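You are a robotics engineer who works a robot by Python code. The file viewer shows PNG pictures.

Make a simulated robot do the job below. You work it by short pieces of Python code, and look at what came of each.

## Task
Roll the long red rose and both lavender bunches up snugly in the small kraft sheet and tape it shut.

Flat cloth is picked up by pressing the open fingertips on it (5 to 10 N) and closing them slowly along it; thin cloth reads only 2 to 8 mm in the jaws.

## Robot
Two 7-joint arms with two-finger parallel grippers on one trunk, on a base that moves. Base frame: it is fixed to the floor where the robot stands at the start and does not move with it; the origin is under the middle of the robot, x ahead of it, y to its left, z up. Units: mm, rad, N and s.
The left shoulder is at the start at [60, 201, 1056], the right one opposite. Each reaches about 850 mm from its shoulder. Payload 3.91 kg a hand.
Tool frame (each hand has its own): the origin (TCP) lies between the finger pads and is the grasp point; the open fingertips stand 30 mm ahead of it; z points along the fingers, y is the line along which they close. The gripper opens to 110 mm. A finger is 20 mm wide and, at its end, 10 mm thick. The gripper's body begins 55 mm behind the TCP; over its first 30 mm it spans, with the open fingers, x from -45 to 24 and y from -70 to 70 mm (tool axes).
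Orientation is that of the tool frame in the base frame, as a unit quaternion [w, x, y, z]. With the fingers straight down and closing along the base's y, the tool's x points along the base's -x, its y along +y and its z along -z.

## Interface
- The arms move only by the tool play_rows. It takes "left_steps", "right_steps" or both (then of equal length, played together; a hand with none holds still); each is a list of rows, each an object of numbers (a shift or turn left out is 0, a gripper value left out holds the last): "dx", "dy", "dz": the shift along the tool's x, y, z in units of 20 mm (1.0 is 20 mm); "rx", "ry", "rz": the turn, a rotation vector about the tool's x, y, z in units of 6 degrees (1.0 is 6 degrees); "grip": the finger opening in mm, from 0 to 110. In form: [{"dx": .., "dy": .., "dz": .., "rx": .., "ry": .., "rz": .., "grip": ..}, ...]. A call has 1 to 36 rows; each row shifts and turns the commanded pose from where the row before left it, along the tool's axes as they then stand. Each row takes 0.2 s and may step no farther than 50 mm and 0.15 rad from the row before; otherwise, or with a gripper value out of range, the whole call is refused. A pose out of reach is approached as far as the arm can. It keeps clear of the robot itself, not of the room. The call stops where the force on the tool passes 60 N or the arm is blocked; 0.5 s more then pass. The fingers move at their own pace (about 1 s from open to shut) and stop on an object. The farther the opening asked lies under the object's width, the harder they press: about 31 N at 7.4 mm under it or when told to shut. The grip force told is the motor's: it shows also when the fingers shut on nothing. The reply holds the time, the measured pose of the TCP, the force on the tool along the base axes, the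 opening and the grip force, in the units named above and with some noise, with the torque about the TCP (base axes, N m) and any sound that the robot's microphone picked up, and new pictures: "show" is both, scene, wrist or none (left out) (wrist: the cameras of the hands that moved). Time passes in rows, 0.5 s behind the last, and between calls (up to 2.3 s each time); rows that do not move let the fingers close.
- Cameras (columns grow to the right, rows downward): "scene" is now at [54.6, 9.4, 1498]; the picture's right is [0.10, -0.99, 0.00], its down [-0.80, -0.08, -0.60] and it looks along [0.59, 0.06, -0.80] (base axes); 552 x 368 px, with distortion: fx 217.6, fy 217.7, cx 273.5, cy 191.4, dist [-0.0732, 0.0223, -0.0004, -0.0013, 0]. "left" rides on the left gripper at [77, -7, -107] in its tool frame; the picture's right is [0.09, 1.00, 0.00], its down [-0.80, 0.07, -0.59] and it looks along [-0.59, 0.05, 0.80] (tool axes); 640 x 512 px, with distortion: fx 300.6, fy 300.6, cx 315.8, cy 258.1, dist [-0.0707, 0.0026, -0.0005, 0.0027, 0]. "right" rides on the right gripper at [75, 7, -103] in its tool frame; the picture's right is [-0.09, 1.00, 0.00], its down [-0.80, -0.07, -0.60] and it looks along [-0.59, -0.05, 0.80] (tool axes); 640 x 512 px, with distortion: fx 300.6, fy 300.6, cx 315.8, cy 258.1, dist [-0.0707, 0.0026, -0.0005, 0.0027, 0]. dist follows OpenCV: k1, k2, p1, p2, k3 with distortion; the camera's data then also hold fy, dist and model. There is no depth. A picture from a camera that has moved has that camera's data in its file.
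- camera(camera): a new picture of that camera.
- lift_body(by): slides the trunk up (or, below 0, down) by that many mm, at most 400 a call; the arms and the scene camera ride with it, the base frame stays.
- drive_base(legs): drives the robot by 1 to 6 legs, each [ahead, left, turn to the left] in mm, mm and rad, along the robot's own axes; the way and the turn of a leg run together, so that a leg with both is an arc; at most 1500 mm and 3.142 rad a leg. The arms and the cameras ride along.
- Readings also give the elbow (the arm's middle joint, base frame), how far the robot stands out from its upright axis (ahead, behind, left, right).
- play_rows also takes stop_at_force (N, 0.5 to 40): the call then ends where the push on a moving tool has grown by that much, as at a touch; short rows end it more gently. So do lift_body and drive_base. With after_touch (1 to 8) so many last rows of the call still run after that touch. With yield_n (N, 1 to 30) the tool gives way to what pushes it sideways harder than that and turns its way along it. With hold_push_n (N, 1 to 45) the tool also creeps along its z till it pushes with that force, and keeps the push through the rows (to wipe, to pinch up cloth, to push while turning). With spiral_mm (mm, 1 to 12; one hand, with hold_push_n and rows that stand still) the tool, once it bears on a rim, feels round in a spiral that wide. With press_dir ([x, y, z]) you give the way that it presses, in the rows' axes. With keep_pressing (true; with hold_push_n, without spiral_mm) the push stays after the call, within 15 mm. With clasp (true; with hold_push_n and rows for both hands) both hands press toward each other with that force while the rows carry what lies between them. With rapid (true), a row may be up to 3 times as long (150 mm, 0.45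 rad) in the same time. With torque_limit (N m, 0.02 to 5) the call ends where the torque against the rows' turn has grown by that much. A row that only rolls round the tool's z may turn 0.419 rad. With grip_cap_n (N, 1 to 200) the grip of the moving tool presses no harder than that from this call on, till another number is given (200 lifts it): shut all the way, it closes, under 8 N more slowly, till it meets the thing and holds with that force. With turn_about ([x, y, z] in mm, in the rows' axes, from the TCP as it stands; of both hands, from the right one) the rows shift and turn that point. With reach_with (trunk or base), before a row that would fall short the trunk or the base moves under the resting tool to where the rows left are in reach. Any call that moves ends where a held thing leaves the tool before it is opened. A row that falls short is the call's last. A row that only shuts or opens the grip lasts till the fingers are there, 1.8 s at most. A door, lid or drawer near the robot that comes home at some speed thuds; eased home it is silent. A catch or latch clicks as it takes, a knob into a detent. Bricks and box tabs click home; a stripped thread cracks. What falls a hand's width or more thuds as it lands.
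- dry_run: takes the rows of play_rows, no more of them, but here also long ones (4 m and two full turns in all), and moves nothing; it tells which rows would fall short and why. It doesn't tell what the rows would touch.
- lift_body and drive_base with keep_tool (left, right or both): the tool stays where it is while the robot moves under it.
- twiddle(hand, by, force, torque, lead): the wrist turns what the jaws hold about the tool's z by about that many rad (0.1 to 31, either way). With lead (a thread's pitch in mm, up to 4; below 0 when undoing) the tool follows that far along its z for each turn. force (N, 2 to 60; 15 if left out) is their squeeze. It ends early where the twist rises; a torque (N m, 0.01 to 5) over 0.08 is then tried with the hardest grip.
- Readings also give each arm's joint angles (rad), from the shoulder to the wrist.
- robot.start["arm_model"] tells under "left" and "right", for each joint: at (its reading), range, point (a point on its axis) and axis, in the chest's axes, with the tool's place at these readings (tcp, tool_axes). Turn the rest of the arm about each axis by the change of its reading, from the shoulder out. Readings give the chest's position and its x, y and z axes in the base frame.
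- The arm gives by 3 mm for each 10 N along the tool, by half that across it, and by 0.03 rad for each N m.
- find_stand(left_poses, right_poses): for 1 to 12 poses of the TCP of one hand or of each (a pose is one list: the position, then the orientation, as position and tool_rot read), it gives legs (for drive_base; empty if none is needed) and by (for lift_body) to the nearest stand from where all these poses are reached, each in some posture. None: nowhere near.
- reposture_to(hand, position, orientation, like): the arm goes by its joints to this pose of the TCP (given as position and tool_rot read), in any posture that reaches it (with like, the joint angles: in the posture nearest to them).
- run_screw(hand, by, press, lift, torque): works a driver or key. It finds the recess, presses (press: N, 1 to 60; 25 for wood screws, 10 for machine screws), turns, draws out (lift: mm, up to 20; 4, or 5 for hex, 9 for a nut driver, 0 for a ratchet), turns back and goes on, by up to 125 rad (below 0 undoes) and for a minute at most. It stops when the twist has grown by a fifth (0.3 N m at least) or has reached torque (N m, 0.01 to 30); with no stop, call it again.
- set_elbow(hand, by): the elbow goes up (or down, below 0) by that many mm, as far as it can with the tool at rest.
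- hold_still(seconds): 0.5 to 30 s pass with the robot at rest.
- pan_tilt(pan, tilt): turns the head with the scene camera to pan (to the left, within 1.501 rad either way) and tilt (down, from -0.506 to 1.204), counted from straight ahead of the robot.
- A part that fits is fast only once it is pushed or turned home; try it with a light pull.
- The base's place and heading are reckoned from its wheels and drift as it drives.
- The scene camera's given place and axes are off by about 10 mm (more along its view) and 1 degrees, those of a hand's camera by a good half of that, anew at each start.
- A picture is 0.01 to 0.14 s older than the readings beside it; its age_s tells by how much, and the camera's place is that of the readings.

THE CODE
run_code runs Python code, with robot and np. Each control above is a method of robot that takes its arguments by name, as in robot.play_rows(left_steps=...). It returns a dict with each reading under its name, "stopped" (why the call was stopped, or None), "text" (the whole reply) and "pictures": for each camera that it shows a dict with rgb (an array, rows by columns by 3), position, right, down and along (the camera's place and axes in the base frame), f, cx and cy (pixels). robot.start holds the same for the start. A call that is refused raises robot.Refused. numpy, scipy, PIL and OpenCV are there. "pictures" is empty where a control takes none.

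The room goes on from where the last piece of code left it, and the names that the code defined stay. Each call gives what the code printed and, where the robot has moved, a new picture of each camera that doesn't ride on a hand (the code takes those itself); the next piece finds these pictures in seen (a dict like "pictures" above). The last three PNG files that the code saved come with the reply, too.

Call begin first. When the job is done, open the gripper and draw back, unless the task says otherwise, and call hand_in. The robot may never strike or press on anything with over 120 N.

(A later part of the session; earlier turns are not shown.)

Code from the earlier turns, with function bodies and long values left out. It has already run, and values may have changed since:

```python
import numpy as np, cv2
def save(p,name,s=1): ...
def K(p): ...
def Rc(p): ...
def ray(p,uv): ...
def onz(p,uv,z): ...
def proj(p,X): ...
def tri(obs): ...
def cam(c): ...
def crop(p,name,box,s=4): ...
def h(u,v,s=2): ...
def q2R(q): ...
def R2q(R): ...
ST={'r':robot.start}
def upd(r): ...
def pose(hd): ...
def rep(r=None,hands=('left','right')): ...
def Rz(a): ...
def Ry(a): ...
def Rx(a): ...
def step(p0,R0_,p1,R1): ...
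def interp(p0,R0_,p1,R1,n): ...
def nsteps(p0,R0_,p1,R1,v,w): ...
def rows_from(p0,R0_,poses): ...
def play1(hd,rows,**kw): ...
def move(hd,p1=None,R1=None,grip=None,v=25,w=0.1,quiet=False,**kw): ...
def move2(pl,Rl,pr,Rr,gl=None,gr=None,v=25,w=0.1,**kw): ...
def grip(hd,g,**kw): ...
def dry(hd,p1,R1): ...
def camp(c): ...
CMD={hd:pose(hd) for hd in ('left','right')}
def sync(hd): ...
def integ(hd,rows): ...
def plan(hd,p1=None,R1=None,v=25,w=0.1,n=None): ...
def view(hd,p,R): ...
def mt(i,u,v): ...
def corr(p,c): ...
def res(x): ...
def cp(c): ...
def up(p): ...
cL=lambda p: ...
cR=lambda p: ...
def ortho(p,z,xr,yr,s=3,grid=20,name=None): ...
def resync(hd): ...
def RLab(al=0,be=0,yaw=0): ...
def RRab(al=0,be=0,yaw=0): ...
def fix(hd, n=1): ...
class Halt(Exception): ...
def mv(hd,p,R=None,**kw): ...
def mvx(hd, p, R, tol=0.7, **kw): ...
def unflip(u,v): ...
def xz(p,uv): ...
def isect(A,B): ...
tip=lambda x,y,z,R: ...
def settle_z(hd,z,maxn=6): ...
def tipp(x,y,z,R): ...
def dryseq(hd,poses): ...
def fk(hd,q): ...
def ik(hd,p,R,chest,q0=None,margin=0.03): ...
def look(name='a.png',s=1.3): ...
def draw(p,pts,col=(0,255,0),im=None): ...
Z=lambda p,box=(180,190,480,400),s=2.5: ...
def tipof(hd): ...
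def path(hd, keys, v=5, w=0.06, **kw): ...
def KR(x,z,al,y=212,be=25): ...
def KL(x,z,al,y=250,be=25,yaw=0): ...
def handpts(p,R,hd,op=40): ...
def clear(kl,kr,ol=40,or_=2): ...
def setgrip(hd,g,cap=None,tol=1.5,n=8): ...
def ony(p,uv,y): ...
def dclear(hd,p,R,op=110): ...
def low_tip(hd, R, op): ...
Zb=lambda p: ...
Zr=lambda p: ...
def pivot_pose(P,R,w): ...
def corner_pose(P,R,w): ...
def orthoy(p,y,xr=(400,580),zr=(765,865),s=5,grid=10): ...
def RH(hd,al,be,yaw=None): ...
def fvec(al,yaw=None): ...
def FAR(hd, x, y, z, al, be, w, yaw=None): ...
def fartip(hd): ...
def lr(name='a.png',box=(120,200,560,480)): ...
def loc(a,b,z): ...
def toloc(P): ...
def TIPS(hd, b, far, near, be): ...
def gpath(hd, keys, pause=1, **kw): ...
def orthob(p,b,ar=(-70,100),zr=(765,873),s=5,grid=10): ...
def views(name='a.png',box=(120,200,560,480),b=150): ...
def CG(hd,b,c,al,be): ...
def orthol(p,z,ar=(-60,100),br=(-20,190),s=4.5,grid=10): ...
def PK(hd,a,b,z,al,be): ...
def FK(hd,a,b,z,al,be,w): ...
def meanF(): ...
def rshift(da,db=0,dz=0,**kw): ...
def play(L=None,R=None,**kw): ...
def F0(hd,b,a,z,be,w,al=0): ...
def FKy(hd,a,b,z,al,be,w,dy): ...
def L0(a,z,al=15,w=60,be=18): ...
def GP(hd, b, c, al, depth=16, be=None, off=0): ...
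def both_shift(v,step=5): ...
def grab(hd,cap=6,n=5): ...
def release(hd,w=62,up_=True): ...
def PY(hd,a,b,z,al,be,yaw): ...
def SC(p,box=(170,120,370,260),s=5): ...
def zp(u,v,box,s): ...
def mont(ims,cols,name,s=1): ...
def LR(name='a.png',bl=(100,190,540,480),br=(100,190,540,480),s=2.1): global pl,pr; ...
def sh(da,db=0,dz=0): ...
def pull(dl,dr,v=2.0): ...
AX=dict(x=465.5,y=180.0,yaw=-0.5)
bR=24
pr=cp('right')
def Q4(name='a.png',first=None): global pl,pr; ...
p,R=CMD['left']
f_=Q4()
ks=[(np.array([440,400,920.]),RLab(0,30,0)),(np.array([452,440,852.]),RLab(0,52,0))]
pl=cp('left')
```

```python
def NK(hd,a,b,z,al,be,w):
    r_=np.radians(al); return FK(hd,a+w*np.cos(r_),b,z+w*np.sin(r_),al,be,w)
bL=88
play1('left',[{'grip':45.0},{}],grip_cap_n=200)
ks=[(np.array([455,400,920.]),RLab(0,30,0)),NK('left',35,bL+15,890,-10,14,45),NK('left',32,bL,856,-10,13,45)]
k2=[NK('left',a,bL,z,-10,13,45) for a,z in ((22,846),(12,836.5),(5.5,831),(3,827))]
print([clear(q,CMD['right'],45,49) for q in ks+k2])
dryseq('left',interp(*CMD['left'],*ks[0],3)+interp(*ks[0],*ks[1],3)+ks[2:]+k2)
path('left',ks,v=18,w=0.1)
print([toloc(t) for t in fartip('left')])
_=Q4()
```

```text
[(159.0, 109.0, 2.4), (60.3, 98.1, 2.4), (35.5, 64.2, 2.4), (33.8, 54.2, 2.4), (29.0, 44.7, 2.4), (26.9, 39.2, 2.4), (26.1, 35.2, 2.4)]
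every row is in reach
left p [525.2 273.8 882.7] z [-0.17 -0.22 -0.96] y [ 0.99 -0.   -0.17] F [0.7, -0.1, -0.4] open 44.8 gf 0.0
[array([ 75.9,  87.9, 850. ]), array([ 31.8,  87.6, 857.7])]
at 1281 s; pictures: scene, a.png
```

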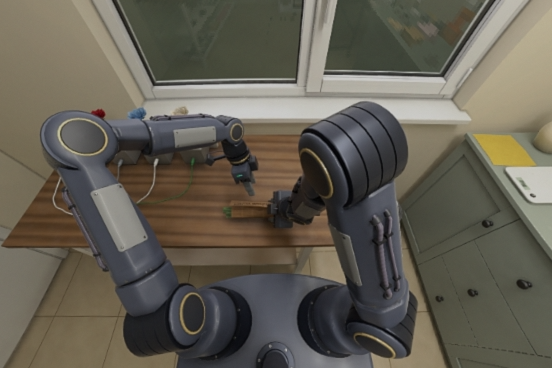

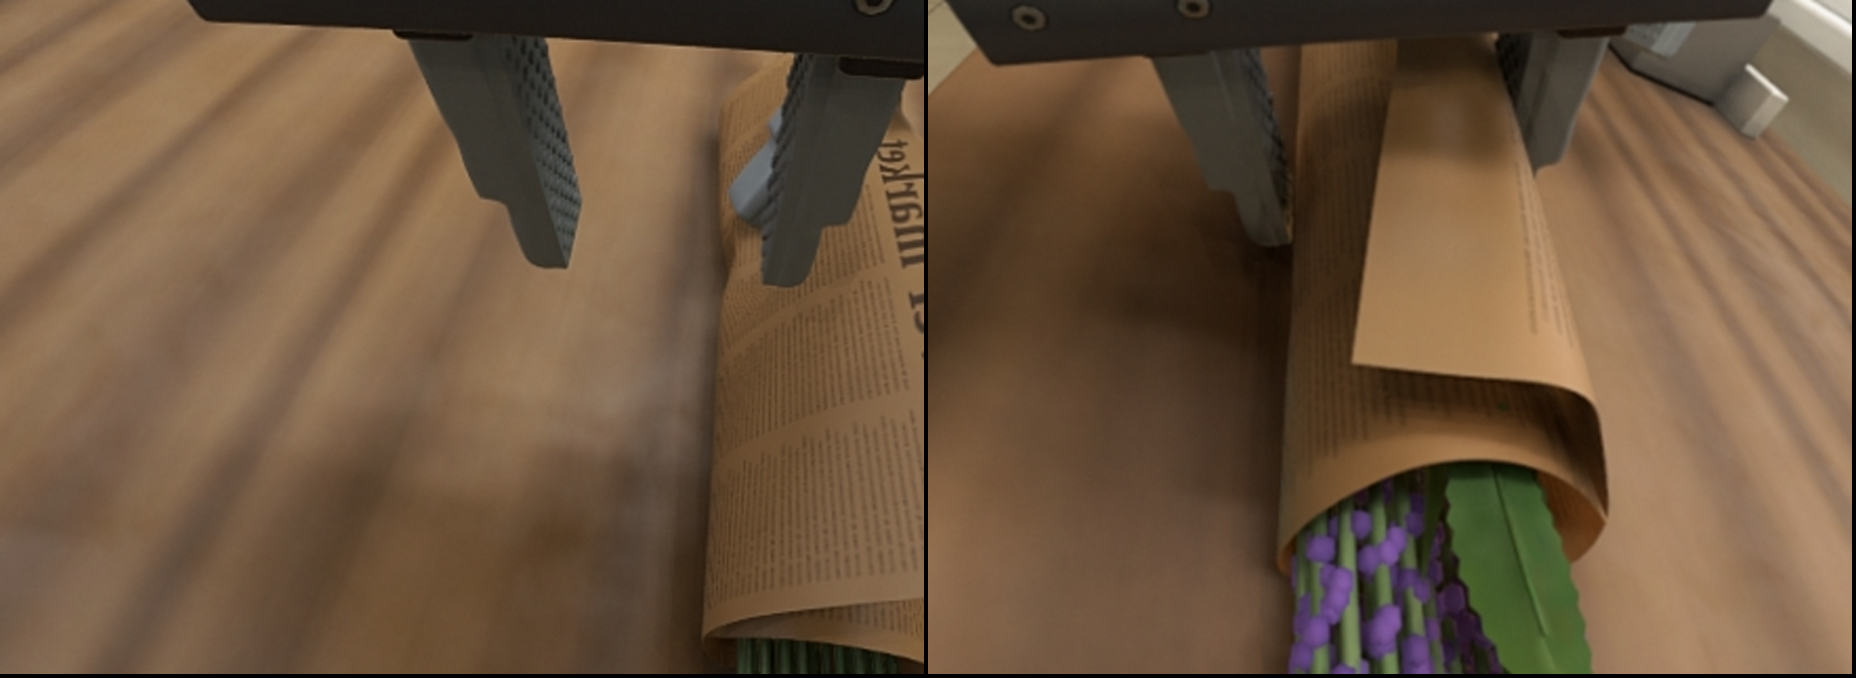

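```python
print(ST['r']['left_elbow'])
def Q4(name='a.png',first=None,bl=(170,170,610,491),br=(100,190,540,511)):
    global pl,pr
    pr=cp('right'); pl=cp('left')
    ims=[Z(pl,bl,2.1),Z(pr,br,2.1)]
    if first: ims=first+ims
    mont(ims,2,name); return ims[-2:]
path('left',k2[:2],v=3,stop_at_force=4)
print([toloc(t) for t in fartip('left')]); f_=Q4()
path('left',k2[2:3],v=2,stop_at_force=4)
print([toloc(t) for t in fartip('left')],meanF()); _=Q4(first=f_)
```

```text
[364.7, 519.2, 1222.7]
left p [505.9 273.  862.7] z [-0.17 -0.22 -0.96] y [ 0.99 -0.   -0.17] F [-0.9, 0.1, 0.2] open 44.8 gf 0.0
[array([ 56.6,  86.9, 830. ]), array([ 12.5,  86.6, 837.7])]
left p [500.2 272.3 858.1] z [-0.17 -0.22 -0.96] y [ 0.99 -0.   -0.17] F [0.3, 0.3, 0.2] open 44.8 gf 0.0
[array([ 51. ,  86.1, 825.4]), array([  6.9,  85.9, 833.1])] ([array([0.3, 0.3, 0.5]), array([-0.1, -0.2,  1. ])], 0.0, 49.3)
at 1286 s; pictures: scene, a.png
```

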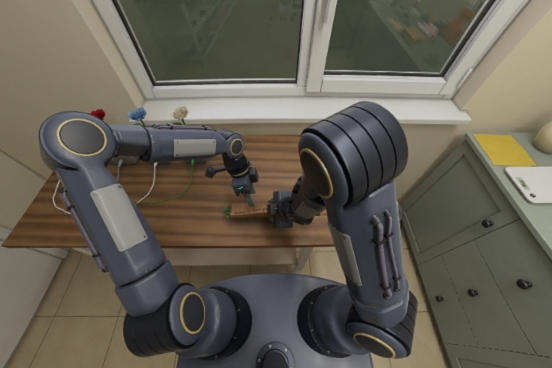

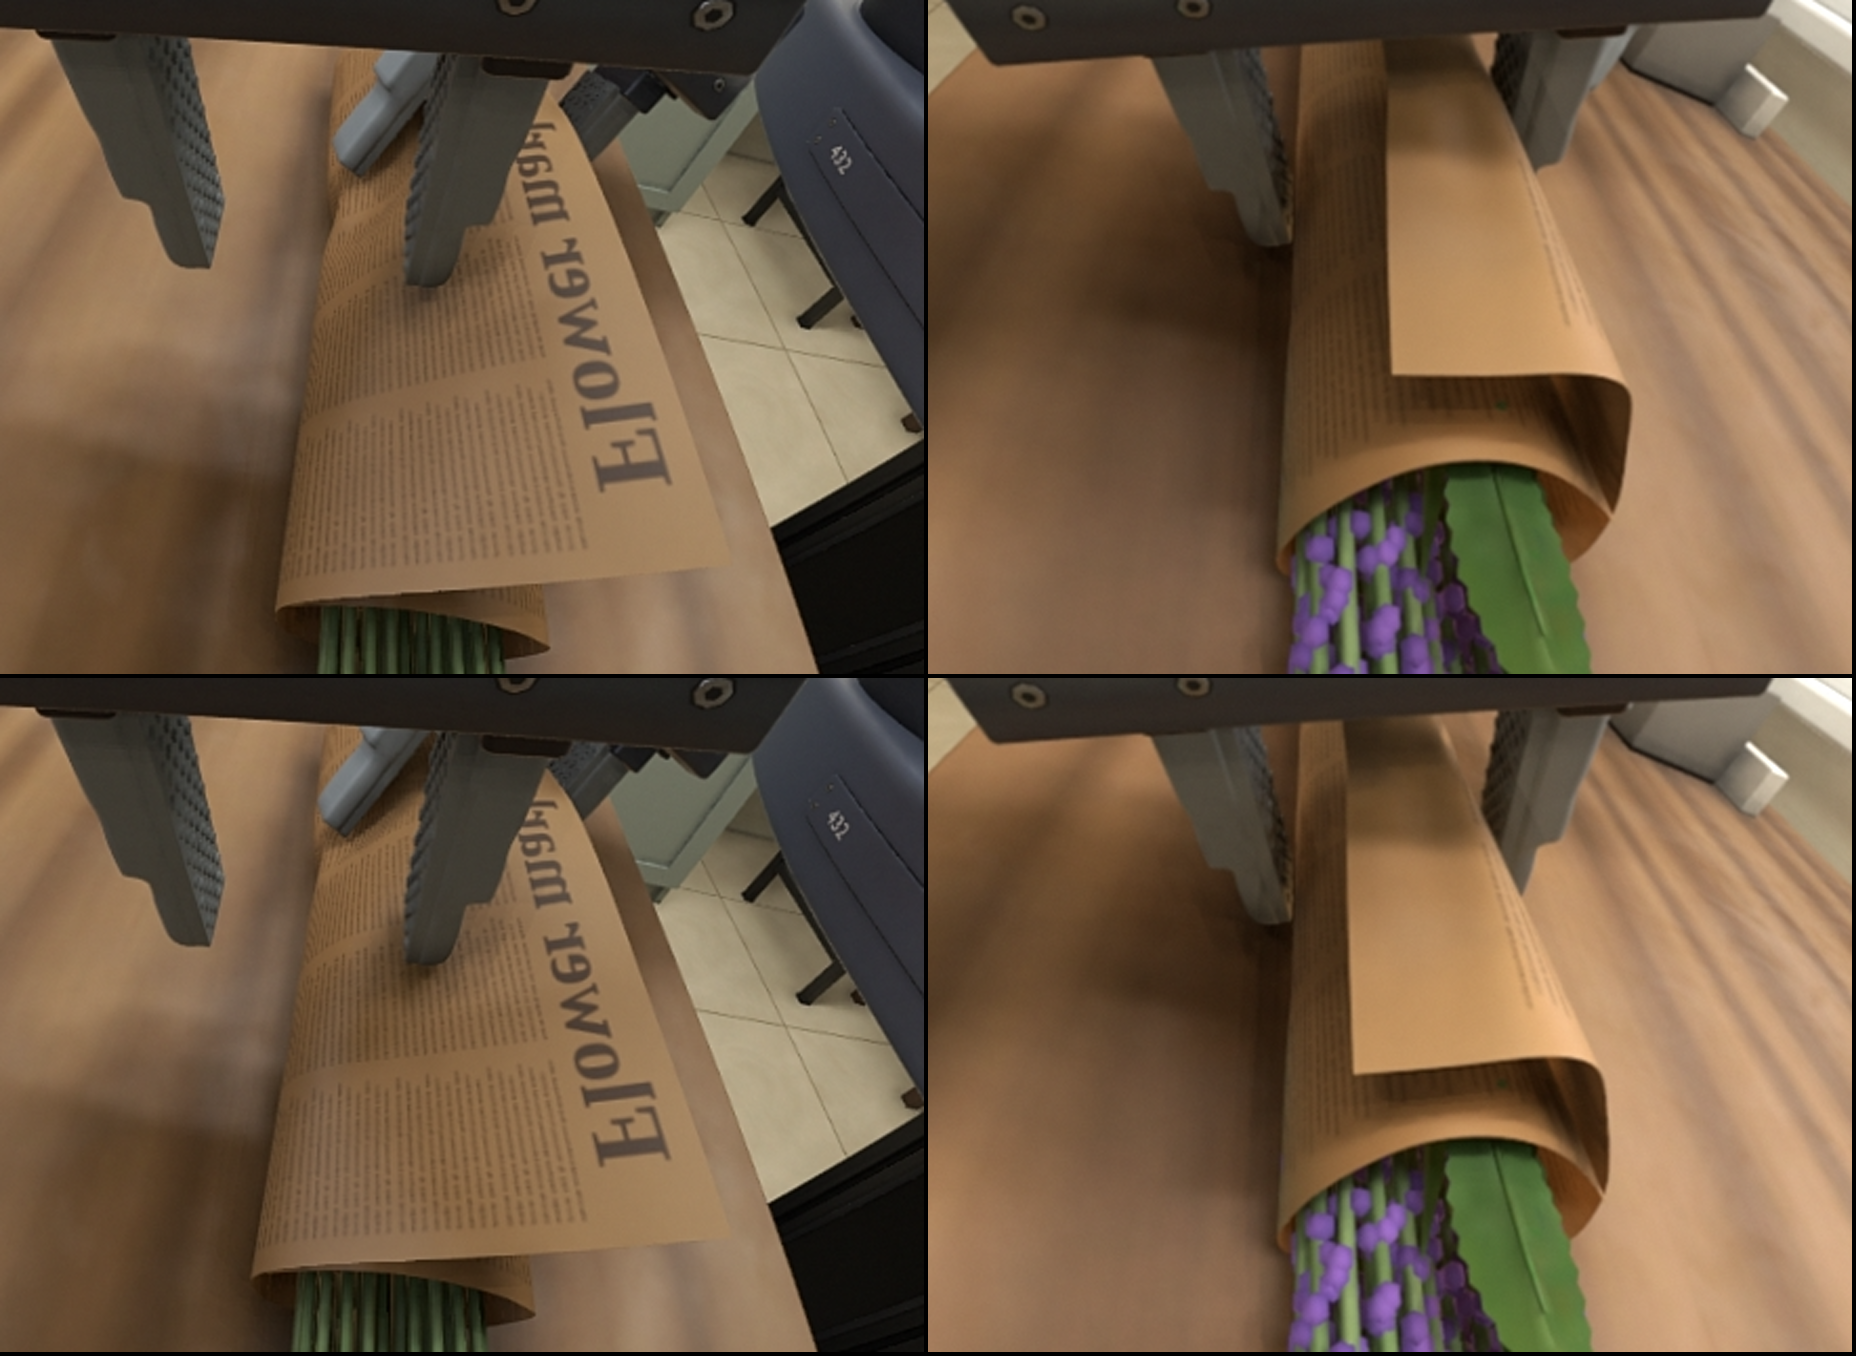

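```python
def mF(hd,n=1.5):
    r=upd(robot.hold_still(seconds=n)); return (Rz(-AX['yaw'])@np.array(r[hd+'_contact_force'])).round(1)
for a,z in ((2.5,827.5),(1.5,825),(1.0,823),(1.0,821.5),(1.0,820)):
    path('left',[NK('left',a,bL,z,-10,13,45)],v=1.5)
    F=mF('left'); print((a,z),toloc(fartip('left')[1]),F)
    if a==2.5: f_=Q4()
    if F[2]>1.2: break
_=Q4(first=f_)
```

```text
left p [496.  273.3 853.7] z [-0.17 -0.22 -0.96] y [ 0.99 -0.   -0.17] F [0.0, -0.7, -0.2] open 44.8 gf 0.0
(2.5, 827.5) [  2.6  86.8 828.7] [-0.   0.1  0.3]
left p [494.4 273.1 850.7] z [-0.17 -0.22 -0.96] y [ 0.99 -0.   -0.17] F [-0.2, -0.8, -0.2] open 44.8 gf 0.2
(1.5, 825) [  0.9  86.7 825.7] [-0.1 -0.8  0.8]
left p [494.5 273.8 849.4] z [-0.17 -0.22 -0.96] y [ 0.99 -0.   -0.17] F [-0.2, -0.2, -0.1] open 44.8 gf 0.0
(1.0, 823) [  1.2  87.4 824.3] [-1.  -0.  -0.7]
left p [495.2 272.7 848.5] z [-0.17 -0.22 -0.96] y [ 0.99 -0.   -0.17] F [0.2, 0.1, -0.5] open 44.8 gf 0.1
(1.0, 821.5) [  1.7  86.2 823.6] [-0.5  0.4 -0.5]
left p [495.  272.2 848. ] z [-0.17 -0.22 -0.96] y [ 0.99 -0.   -0.17] F [0.0, 0.9, 0.8] open 44.8 gf 0.1
(1.0, 820) [  1.7  85.7 823. ] [ 0.8  0.7 -0.1]
at 1297 s; pictures: scene, a.png
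```

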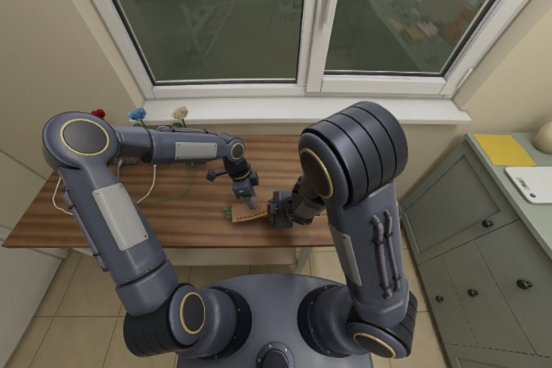

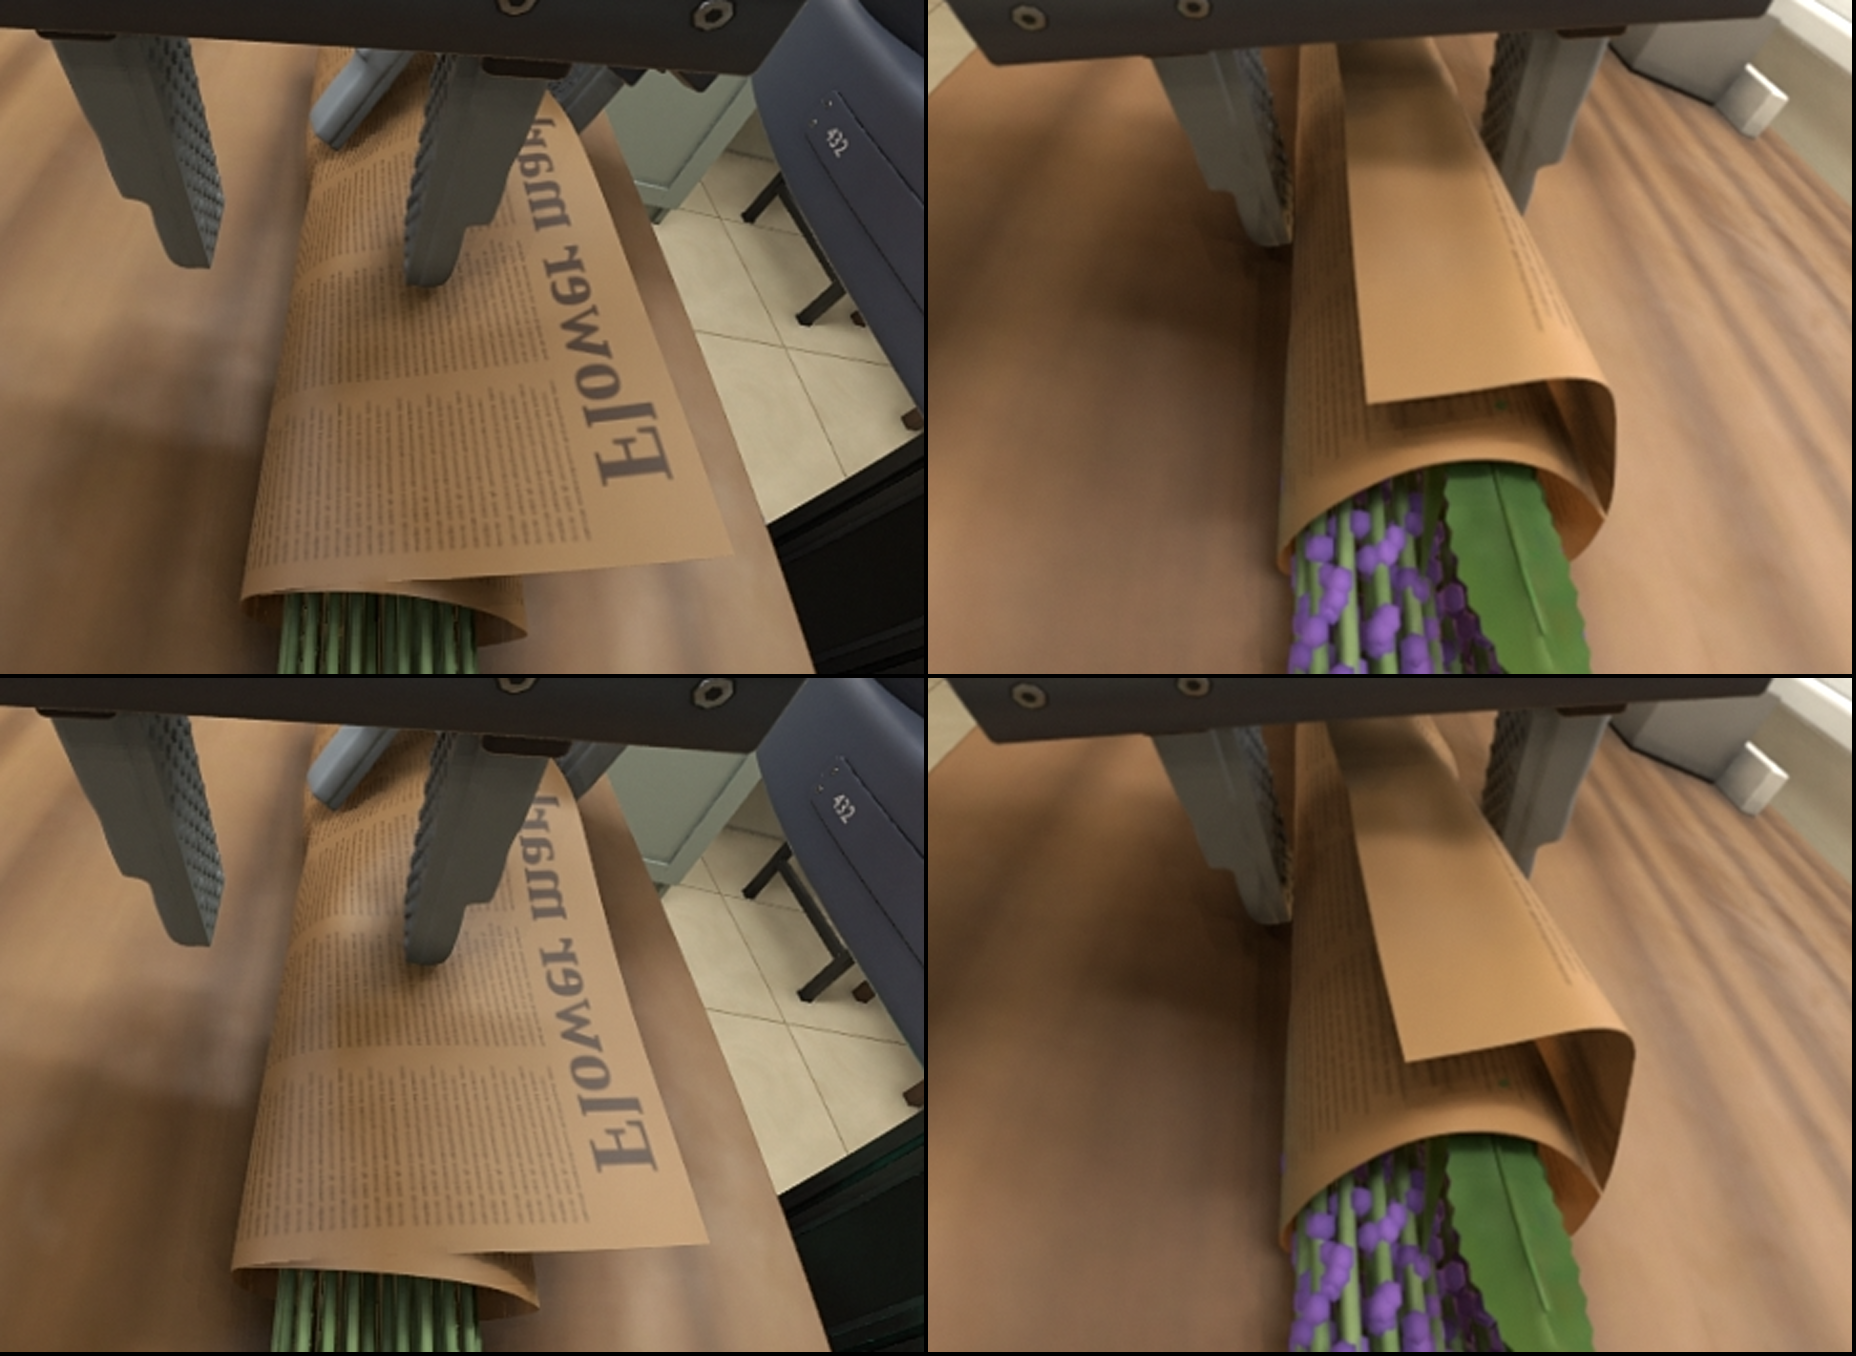

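```python
for a,z in ((1.0,818),(1.0,816),(1.0,814.5)):
    path('left',[NK('left',a,bL,z,-10,13,45)],v=1.5)
    F=mF('left',2); print((a,z),toloc(fartip('left')[1]),F)
    if F[2]>1.0: break
_=Q4()
mont([orthob(pl,160,ar=(-70,60),zr=(770,870),s=6),orthob(pr,-52,ar=(-70,60),zr=(770,870),s=6)],2,'b.png')
```

```text
left p [494.5 272.9 844.9] z [-0.17 -0.22 -0.96] y [ 0.99 -0.   -0.17] F [-0.1, -0.1, 1.0] open 44.8 gf 0.0
(1.0, 818) [  1.1  86.4 820.1] [ 0.3 -0.3  0.9]
left p [494.2 272.4 842.9] z [-0.17 -0.22 -0.96] y [ 0.99 -0.   -0.17] F [0.1, 0.3, 2.5] open 44.8 gf 0.1
(1.0, 816) [  0.9  85.6 817.8] [1.4 1.  2.2]
at 1302 s; pictures: scene, a.png, b.png
```

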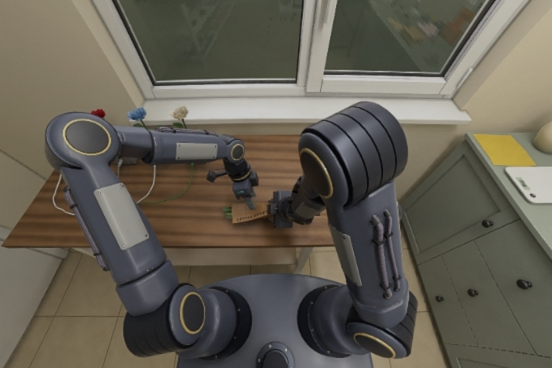

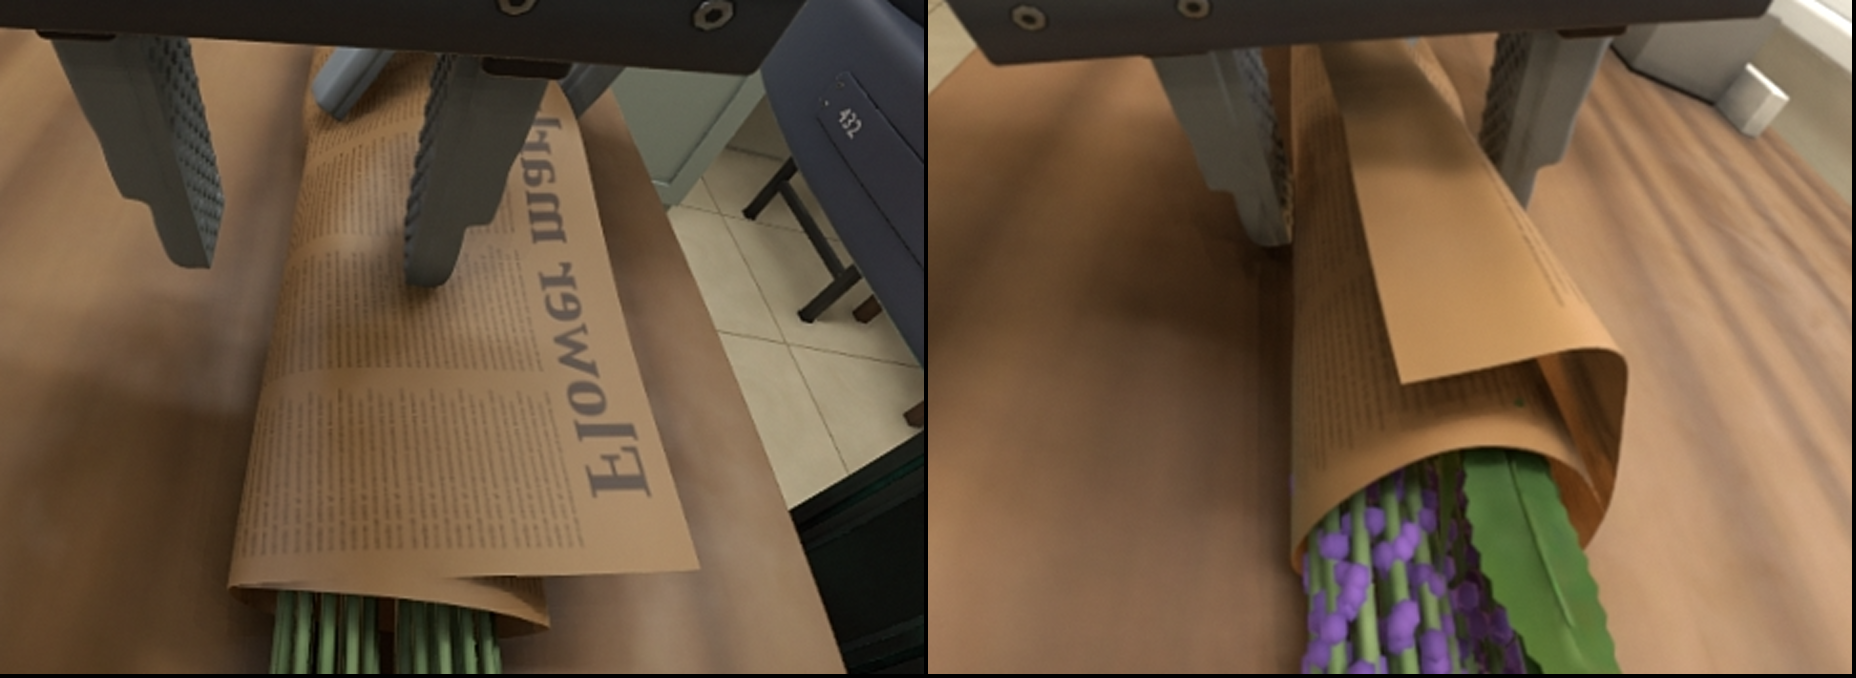

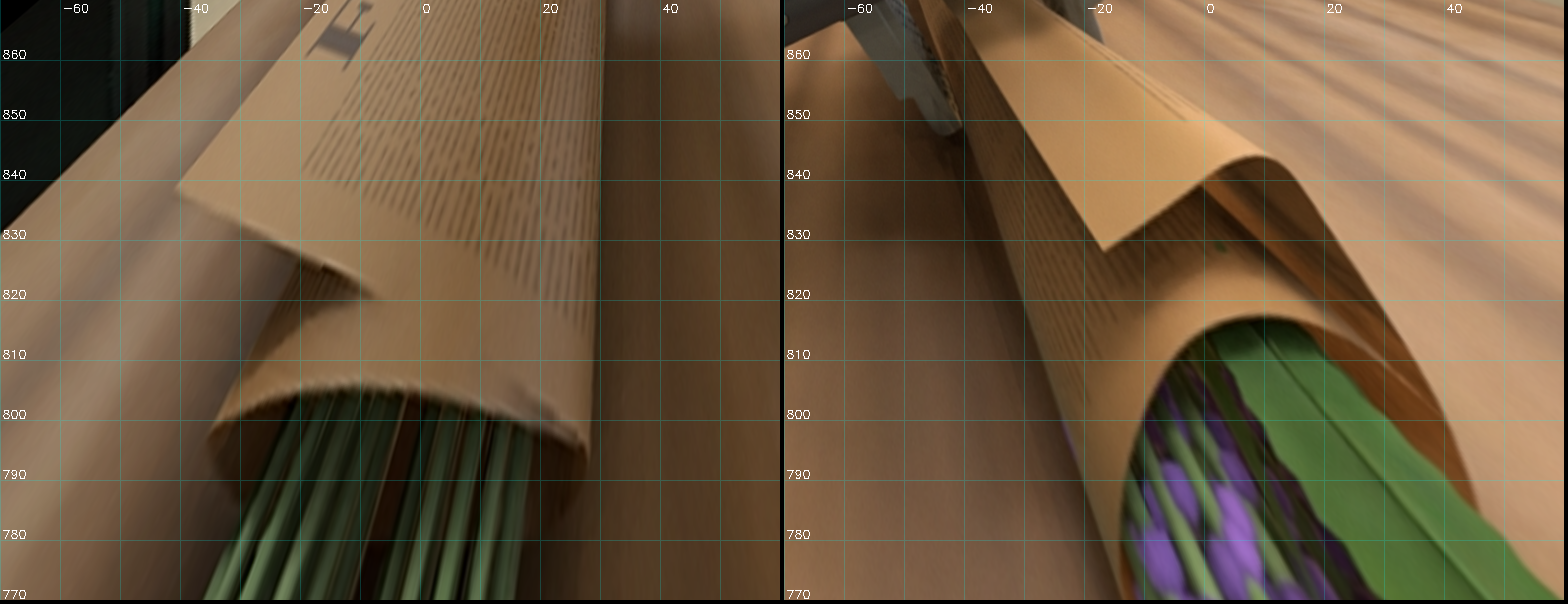

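```python
def TP(hd,b,f,n,be): return TIPS(hd,b,f,n,be)
def tips(hd): return [toloc(t) for t in fartip(hd)]
path('left',[NK('left',0,bL,820,-10,13,45),NK('left',-7,bL,820,-11,13,45),NK('left',-12.5,bL,817,-13,13,45)],v=1.5,stop_at_force=4)
print(tips('left'),meanF())
_=Q4()
mont([orthob(pl,160,ar=(-70,60),zr=(770,870),s=6),orthob(pr,-57,ar=(-70,60),zr=(770,870),s=6)],2,'b.png')
```

```text
left p [481.5 273.2 841.8] z [-0.21 -0.22 -0.95] y [ 0.98  0.   -0.22] F [0.9, 0.7, 0.0] open 44.7 gf 0.0
[array([ 30.6,  86.9, 808.4]), array([-13. ,  86.4, 818.1])] ([array([-0.11,  0.6 ,  1.7 ]), array([-1.1 , -0.51, -0.8 ])], 0.1, 49.4)
at 1306 s; pictures: scene, a.png, b.png
```

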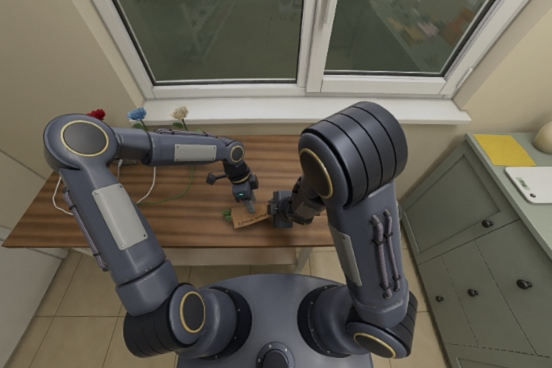

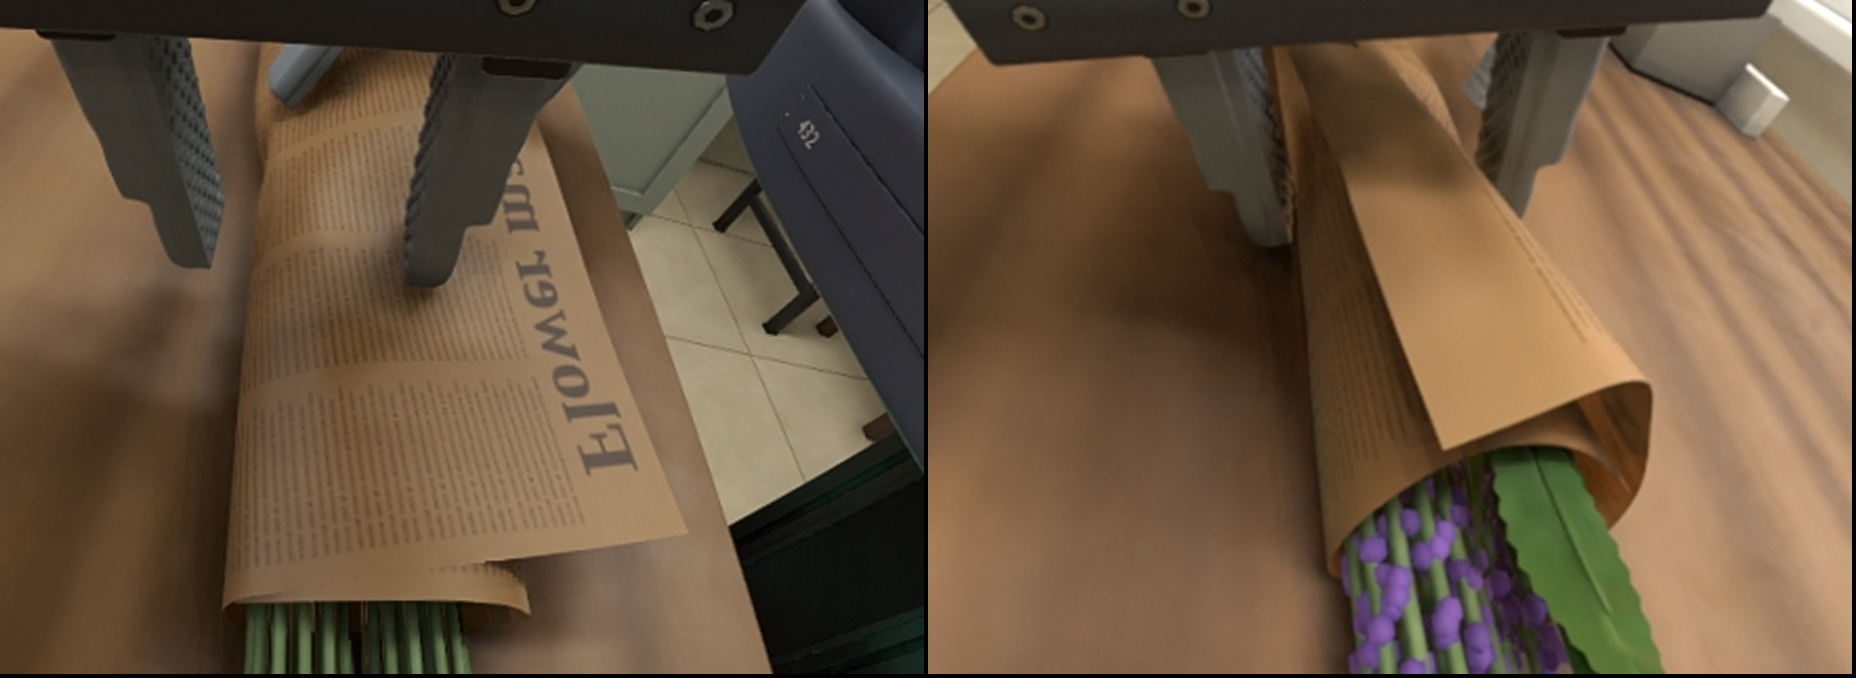

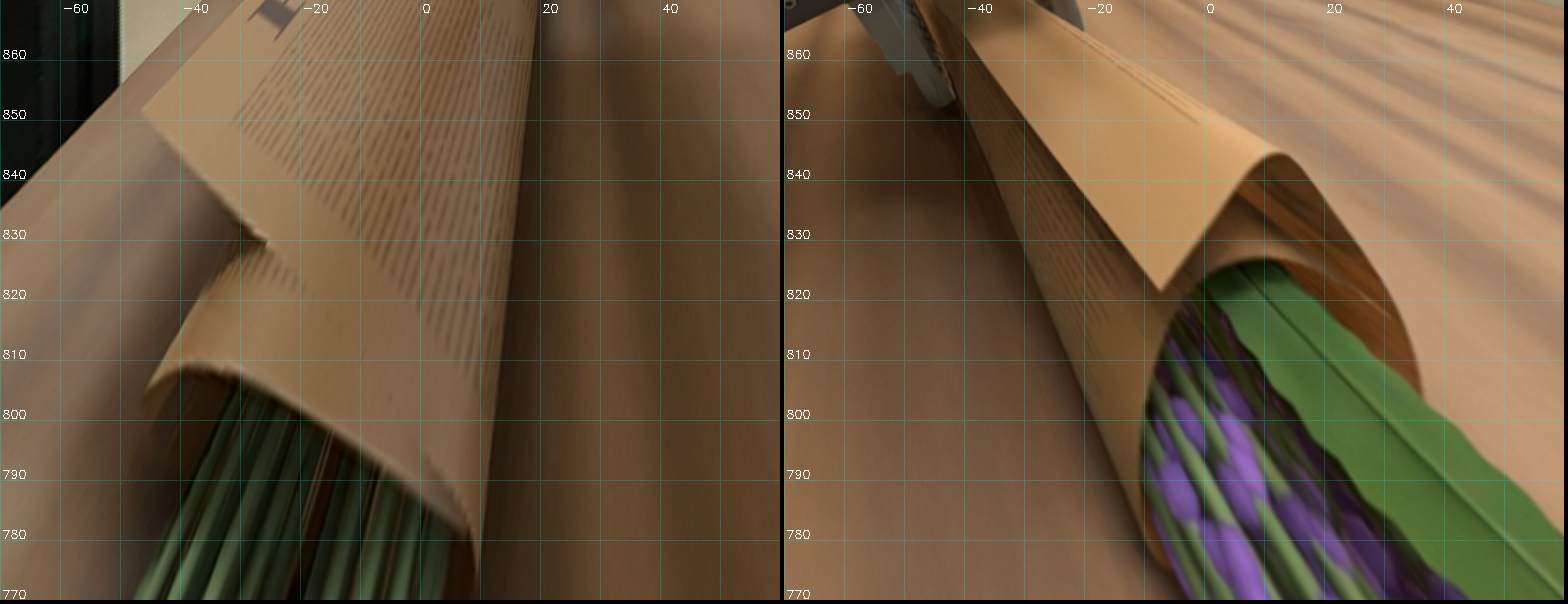

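```python
path('left',[NK('left',-1,bL,817.5,-11,13,45)],v=1.5,stop_at_force=4)
print(tips('left'),mF('left',2))
_=Q4()
mont([orthol(pl,800,ar=(-70,60),br=(20,200),s=5),orthob(pr,-57,ar=(-70,60),zr=(770,870),s=6)],2,'b.png')
```

```text
left p [492.6 273.6 844.3] z [-0.19 -0.22 -0.96] y [ 0.98 -0.   -0.19] F [0.0, -0.5, 0.4] open 45.2 gf 0.7
[array([ 42.9,  87.3, 811.3]), array([ -1.5,  87. , 819.9])] [0.1 0.  0.1]
at 1310 s; pictures: scene, a.png, b.png
```

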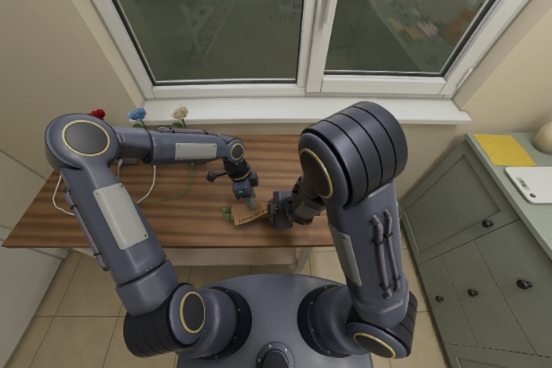

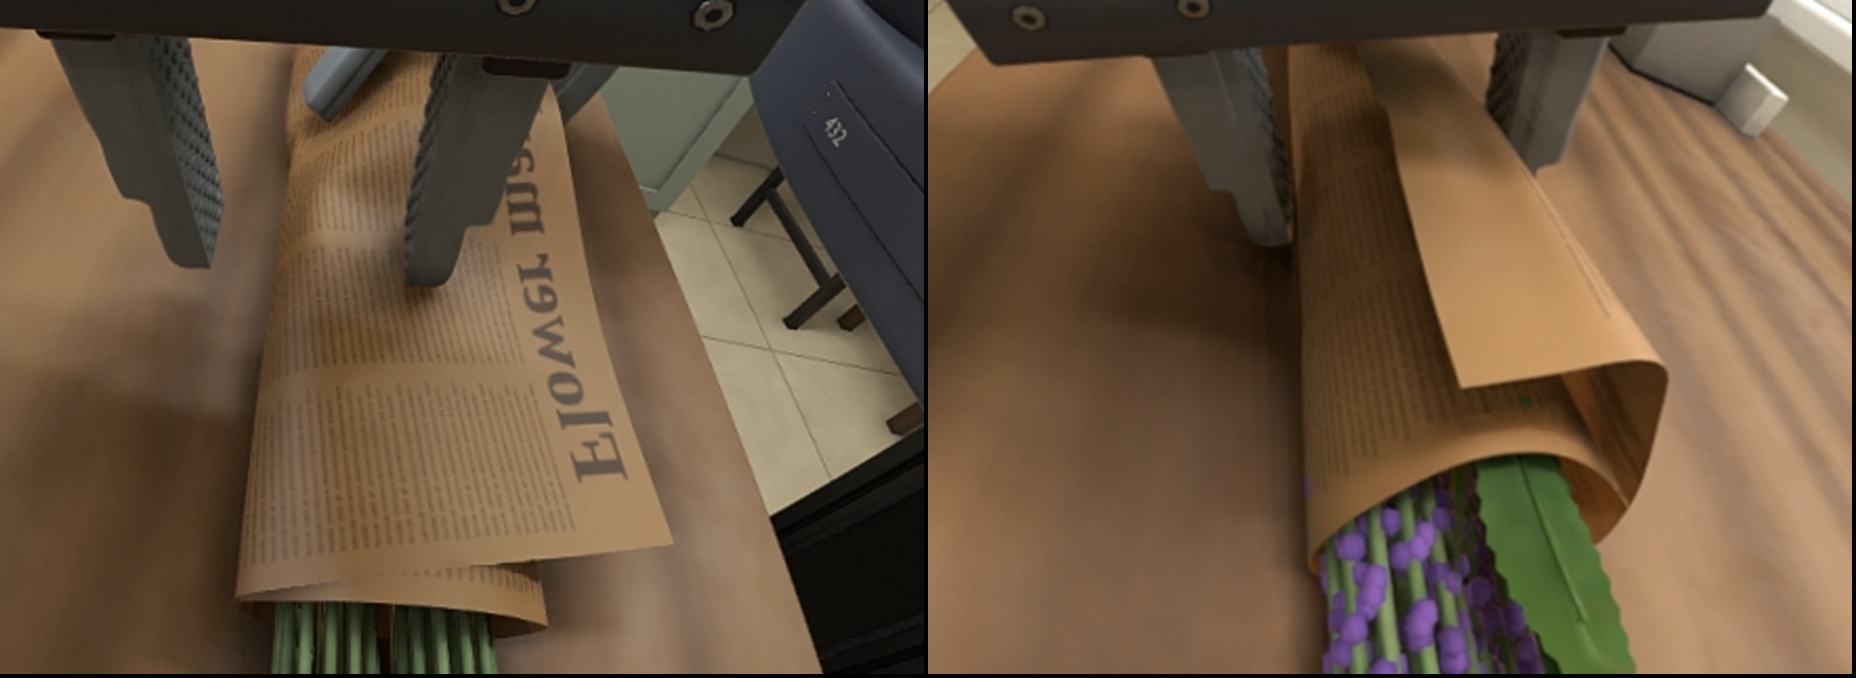

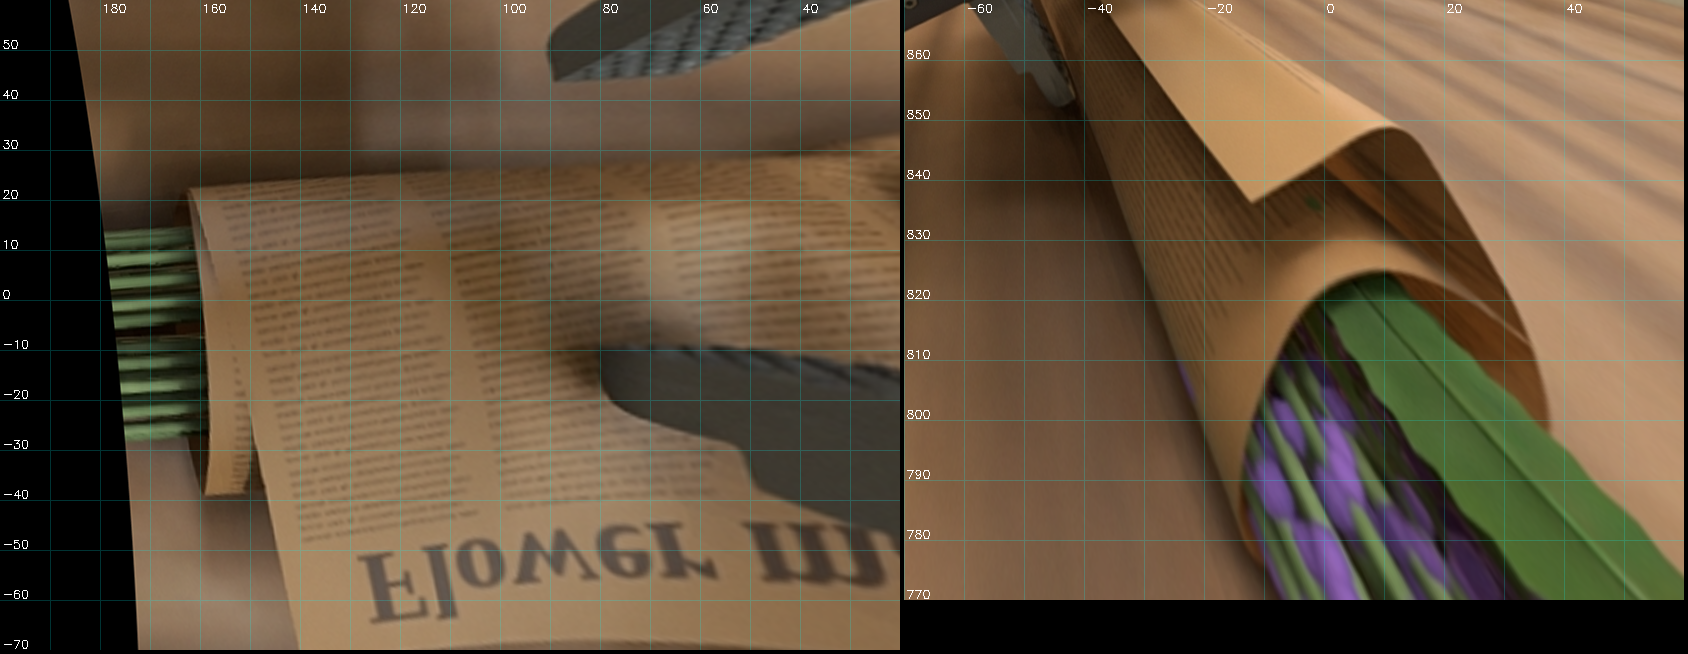

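```python
path('left',[NK('left',-1.5,bL,815.8,-11,13,45)],v=1.5)
print(tips('left'),mF('left',2))
seq=[((22,809),(-34,790.5)),((23.5,807.5),(-45,792)),((26,805),(-56,796))]
ks=[TIPS('right',bR,f,n,20) for f,n in seq]
print([(round(k[2]),clear(CMD['left'],k[:2],45,k[2])) for k in ks])
gpath('right',ks,pause=2,grip_cap_n=200)
_=Q4()
mont([orthol(pl,800,ar=(-70,60),br=(20,200),s=5),orthob(pr,-57,ar=(-70,60),zr=(770,870),s=6)],2,'b.png')
```

```text
left p [492.  273.1 841. ] z [-0.19 -0.22 -0.96] y [ 0.98 -0.   -0.19] F [-0.5, -0.5, 2.4] open 45.2 gf 0.2
[array([ 42.3,  86.8, 808. ]), array([ -2.1,  86.5, 816.6])] [0.9 0.4 1. ]
[(59, (26.3, 23.1, 4.1)), (70, (26.2, 23.1, 6.5)), (82, (26.1, 23.1, 11.5))]
right p [449.3 194.7 827.4] z [ 0.11  0.34 -0.93] y [-0.99  0.01 -0.11] F [0.1, 0.0, 0.0] open 82.2 gf 0.1
tips [array([ 27.7,  24.6, 804. ]), array([-54. ,  24.9, 794.8])]
at 1316 s; pictures: scene, a.png, b.png
```

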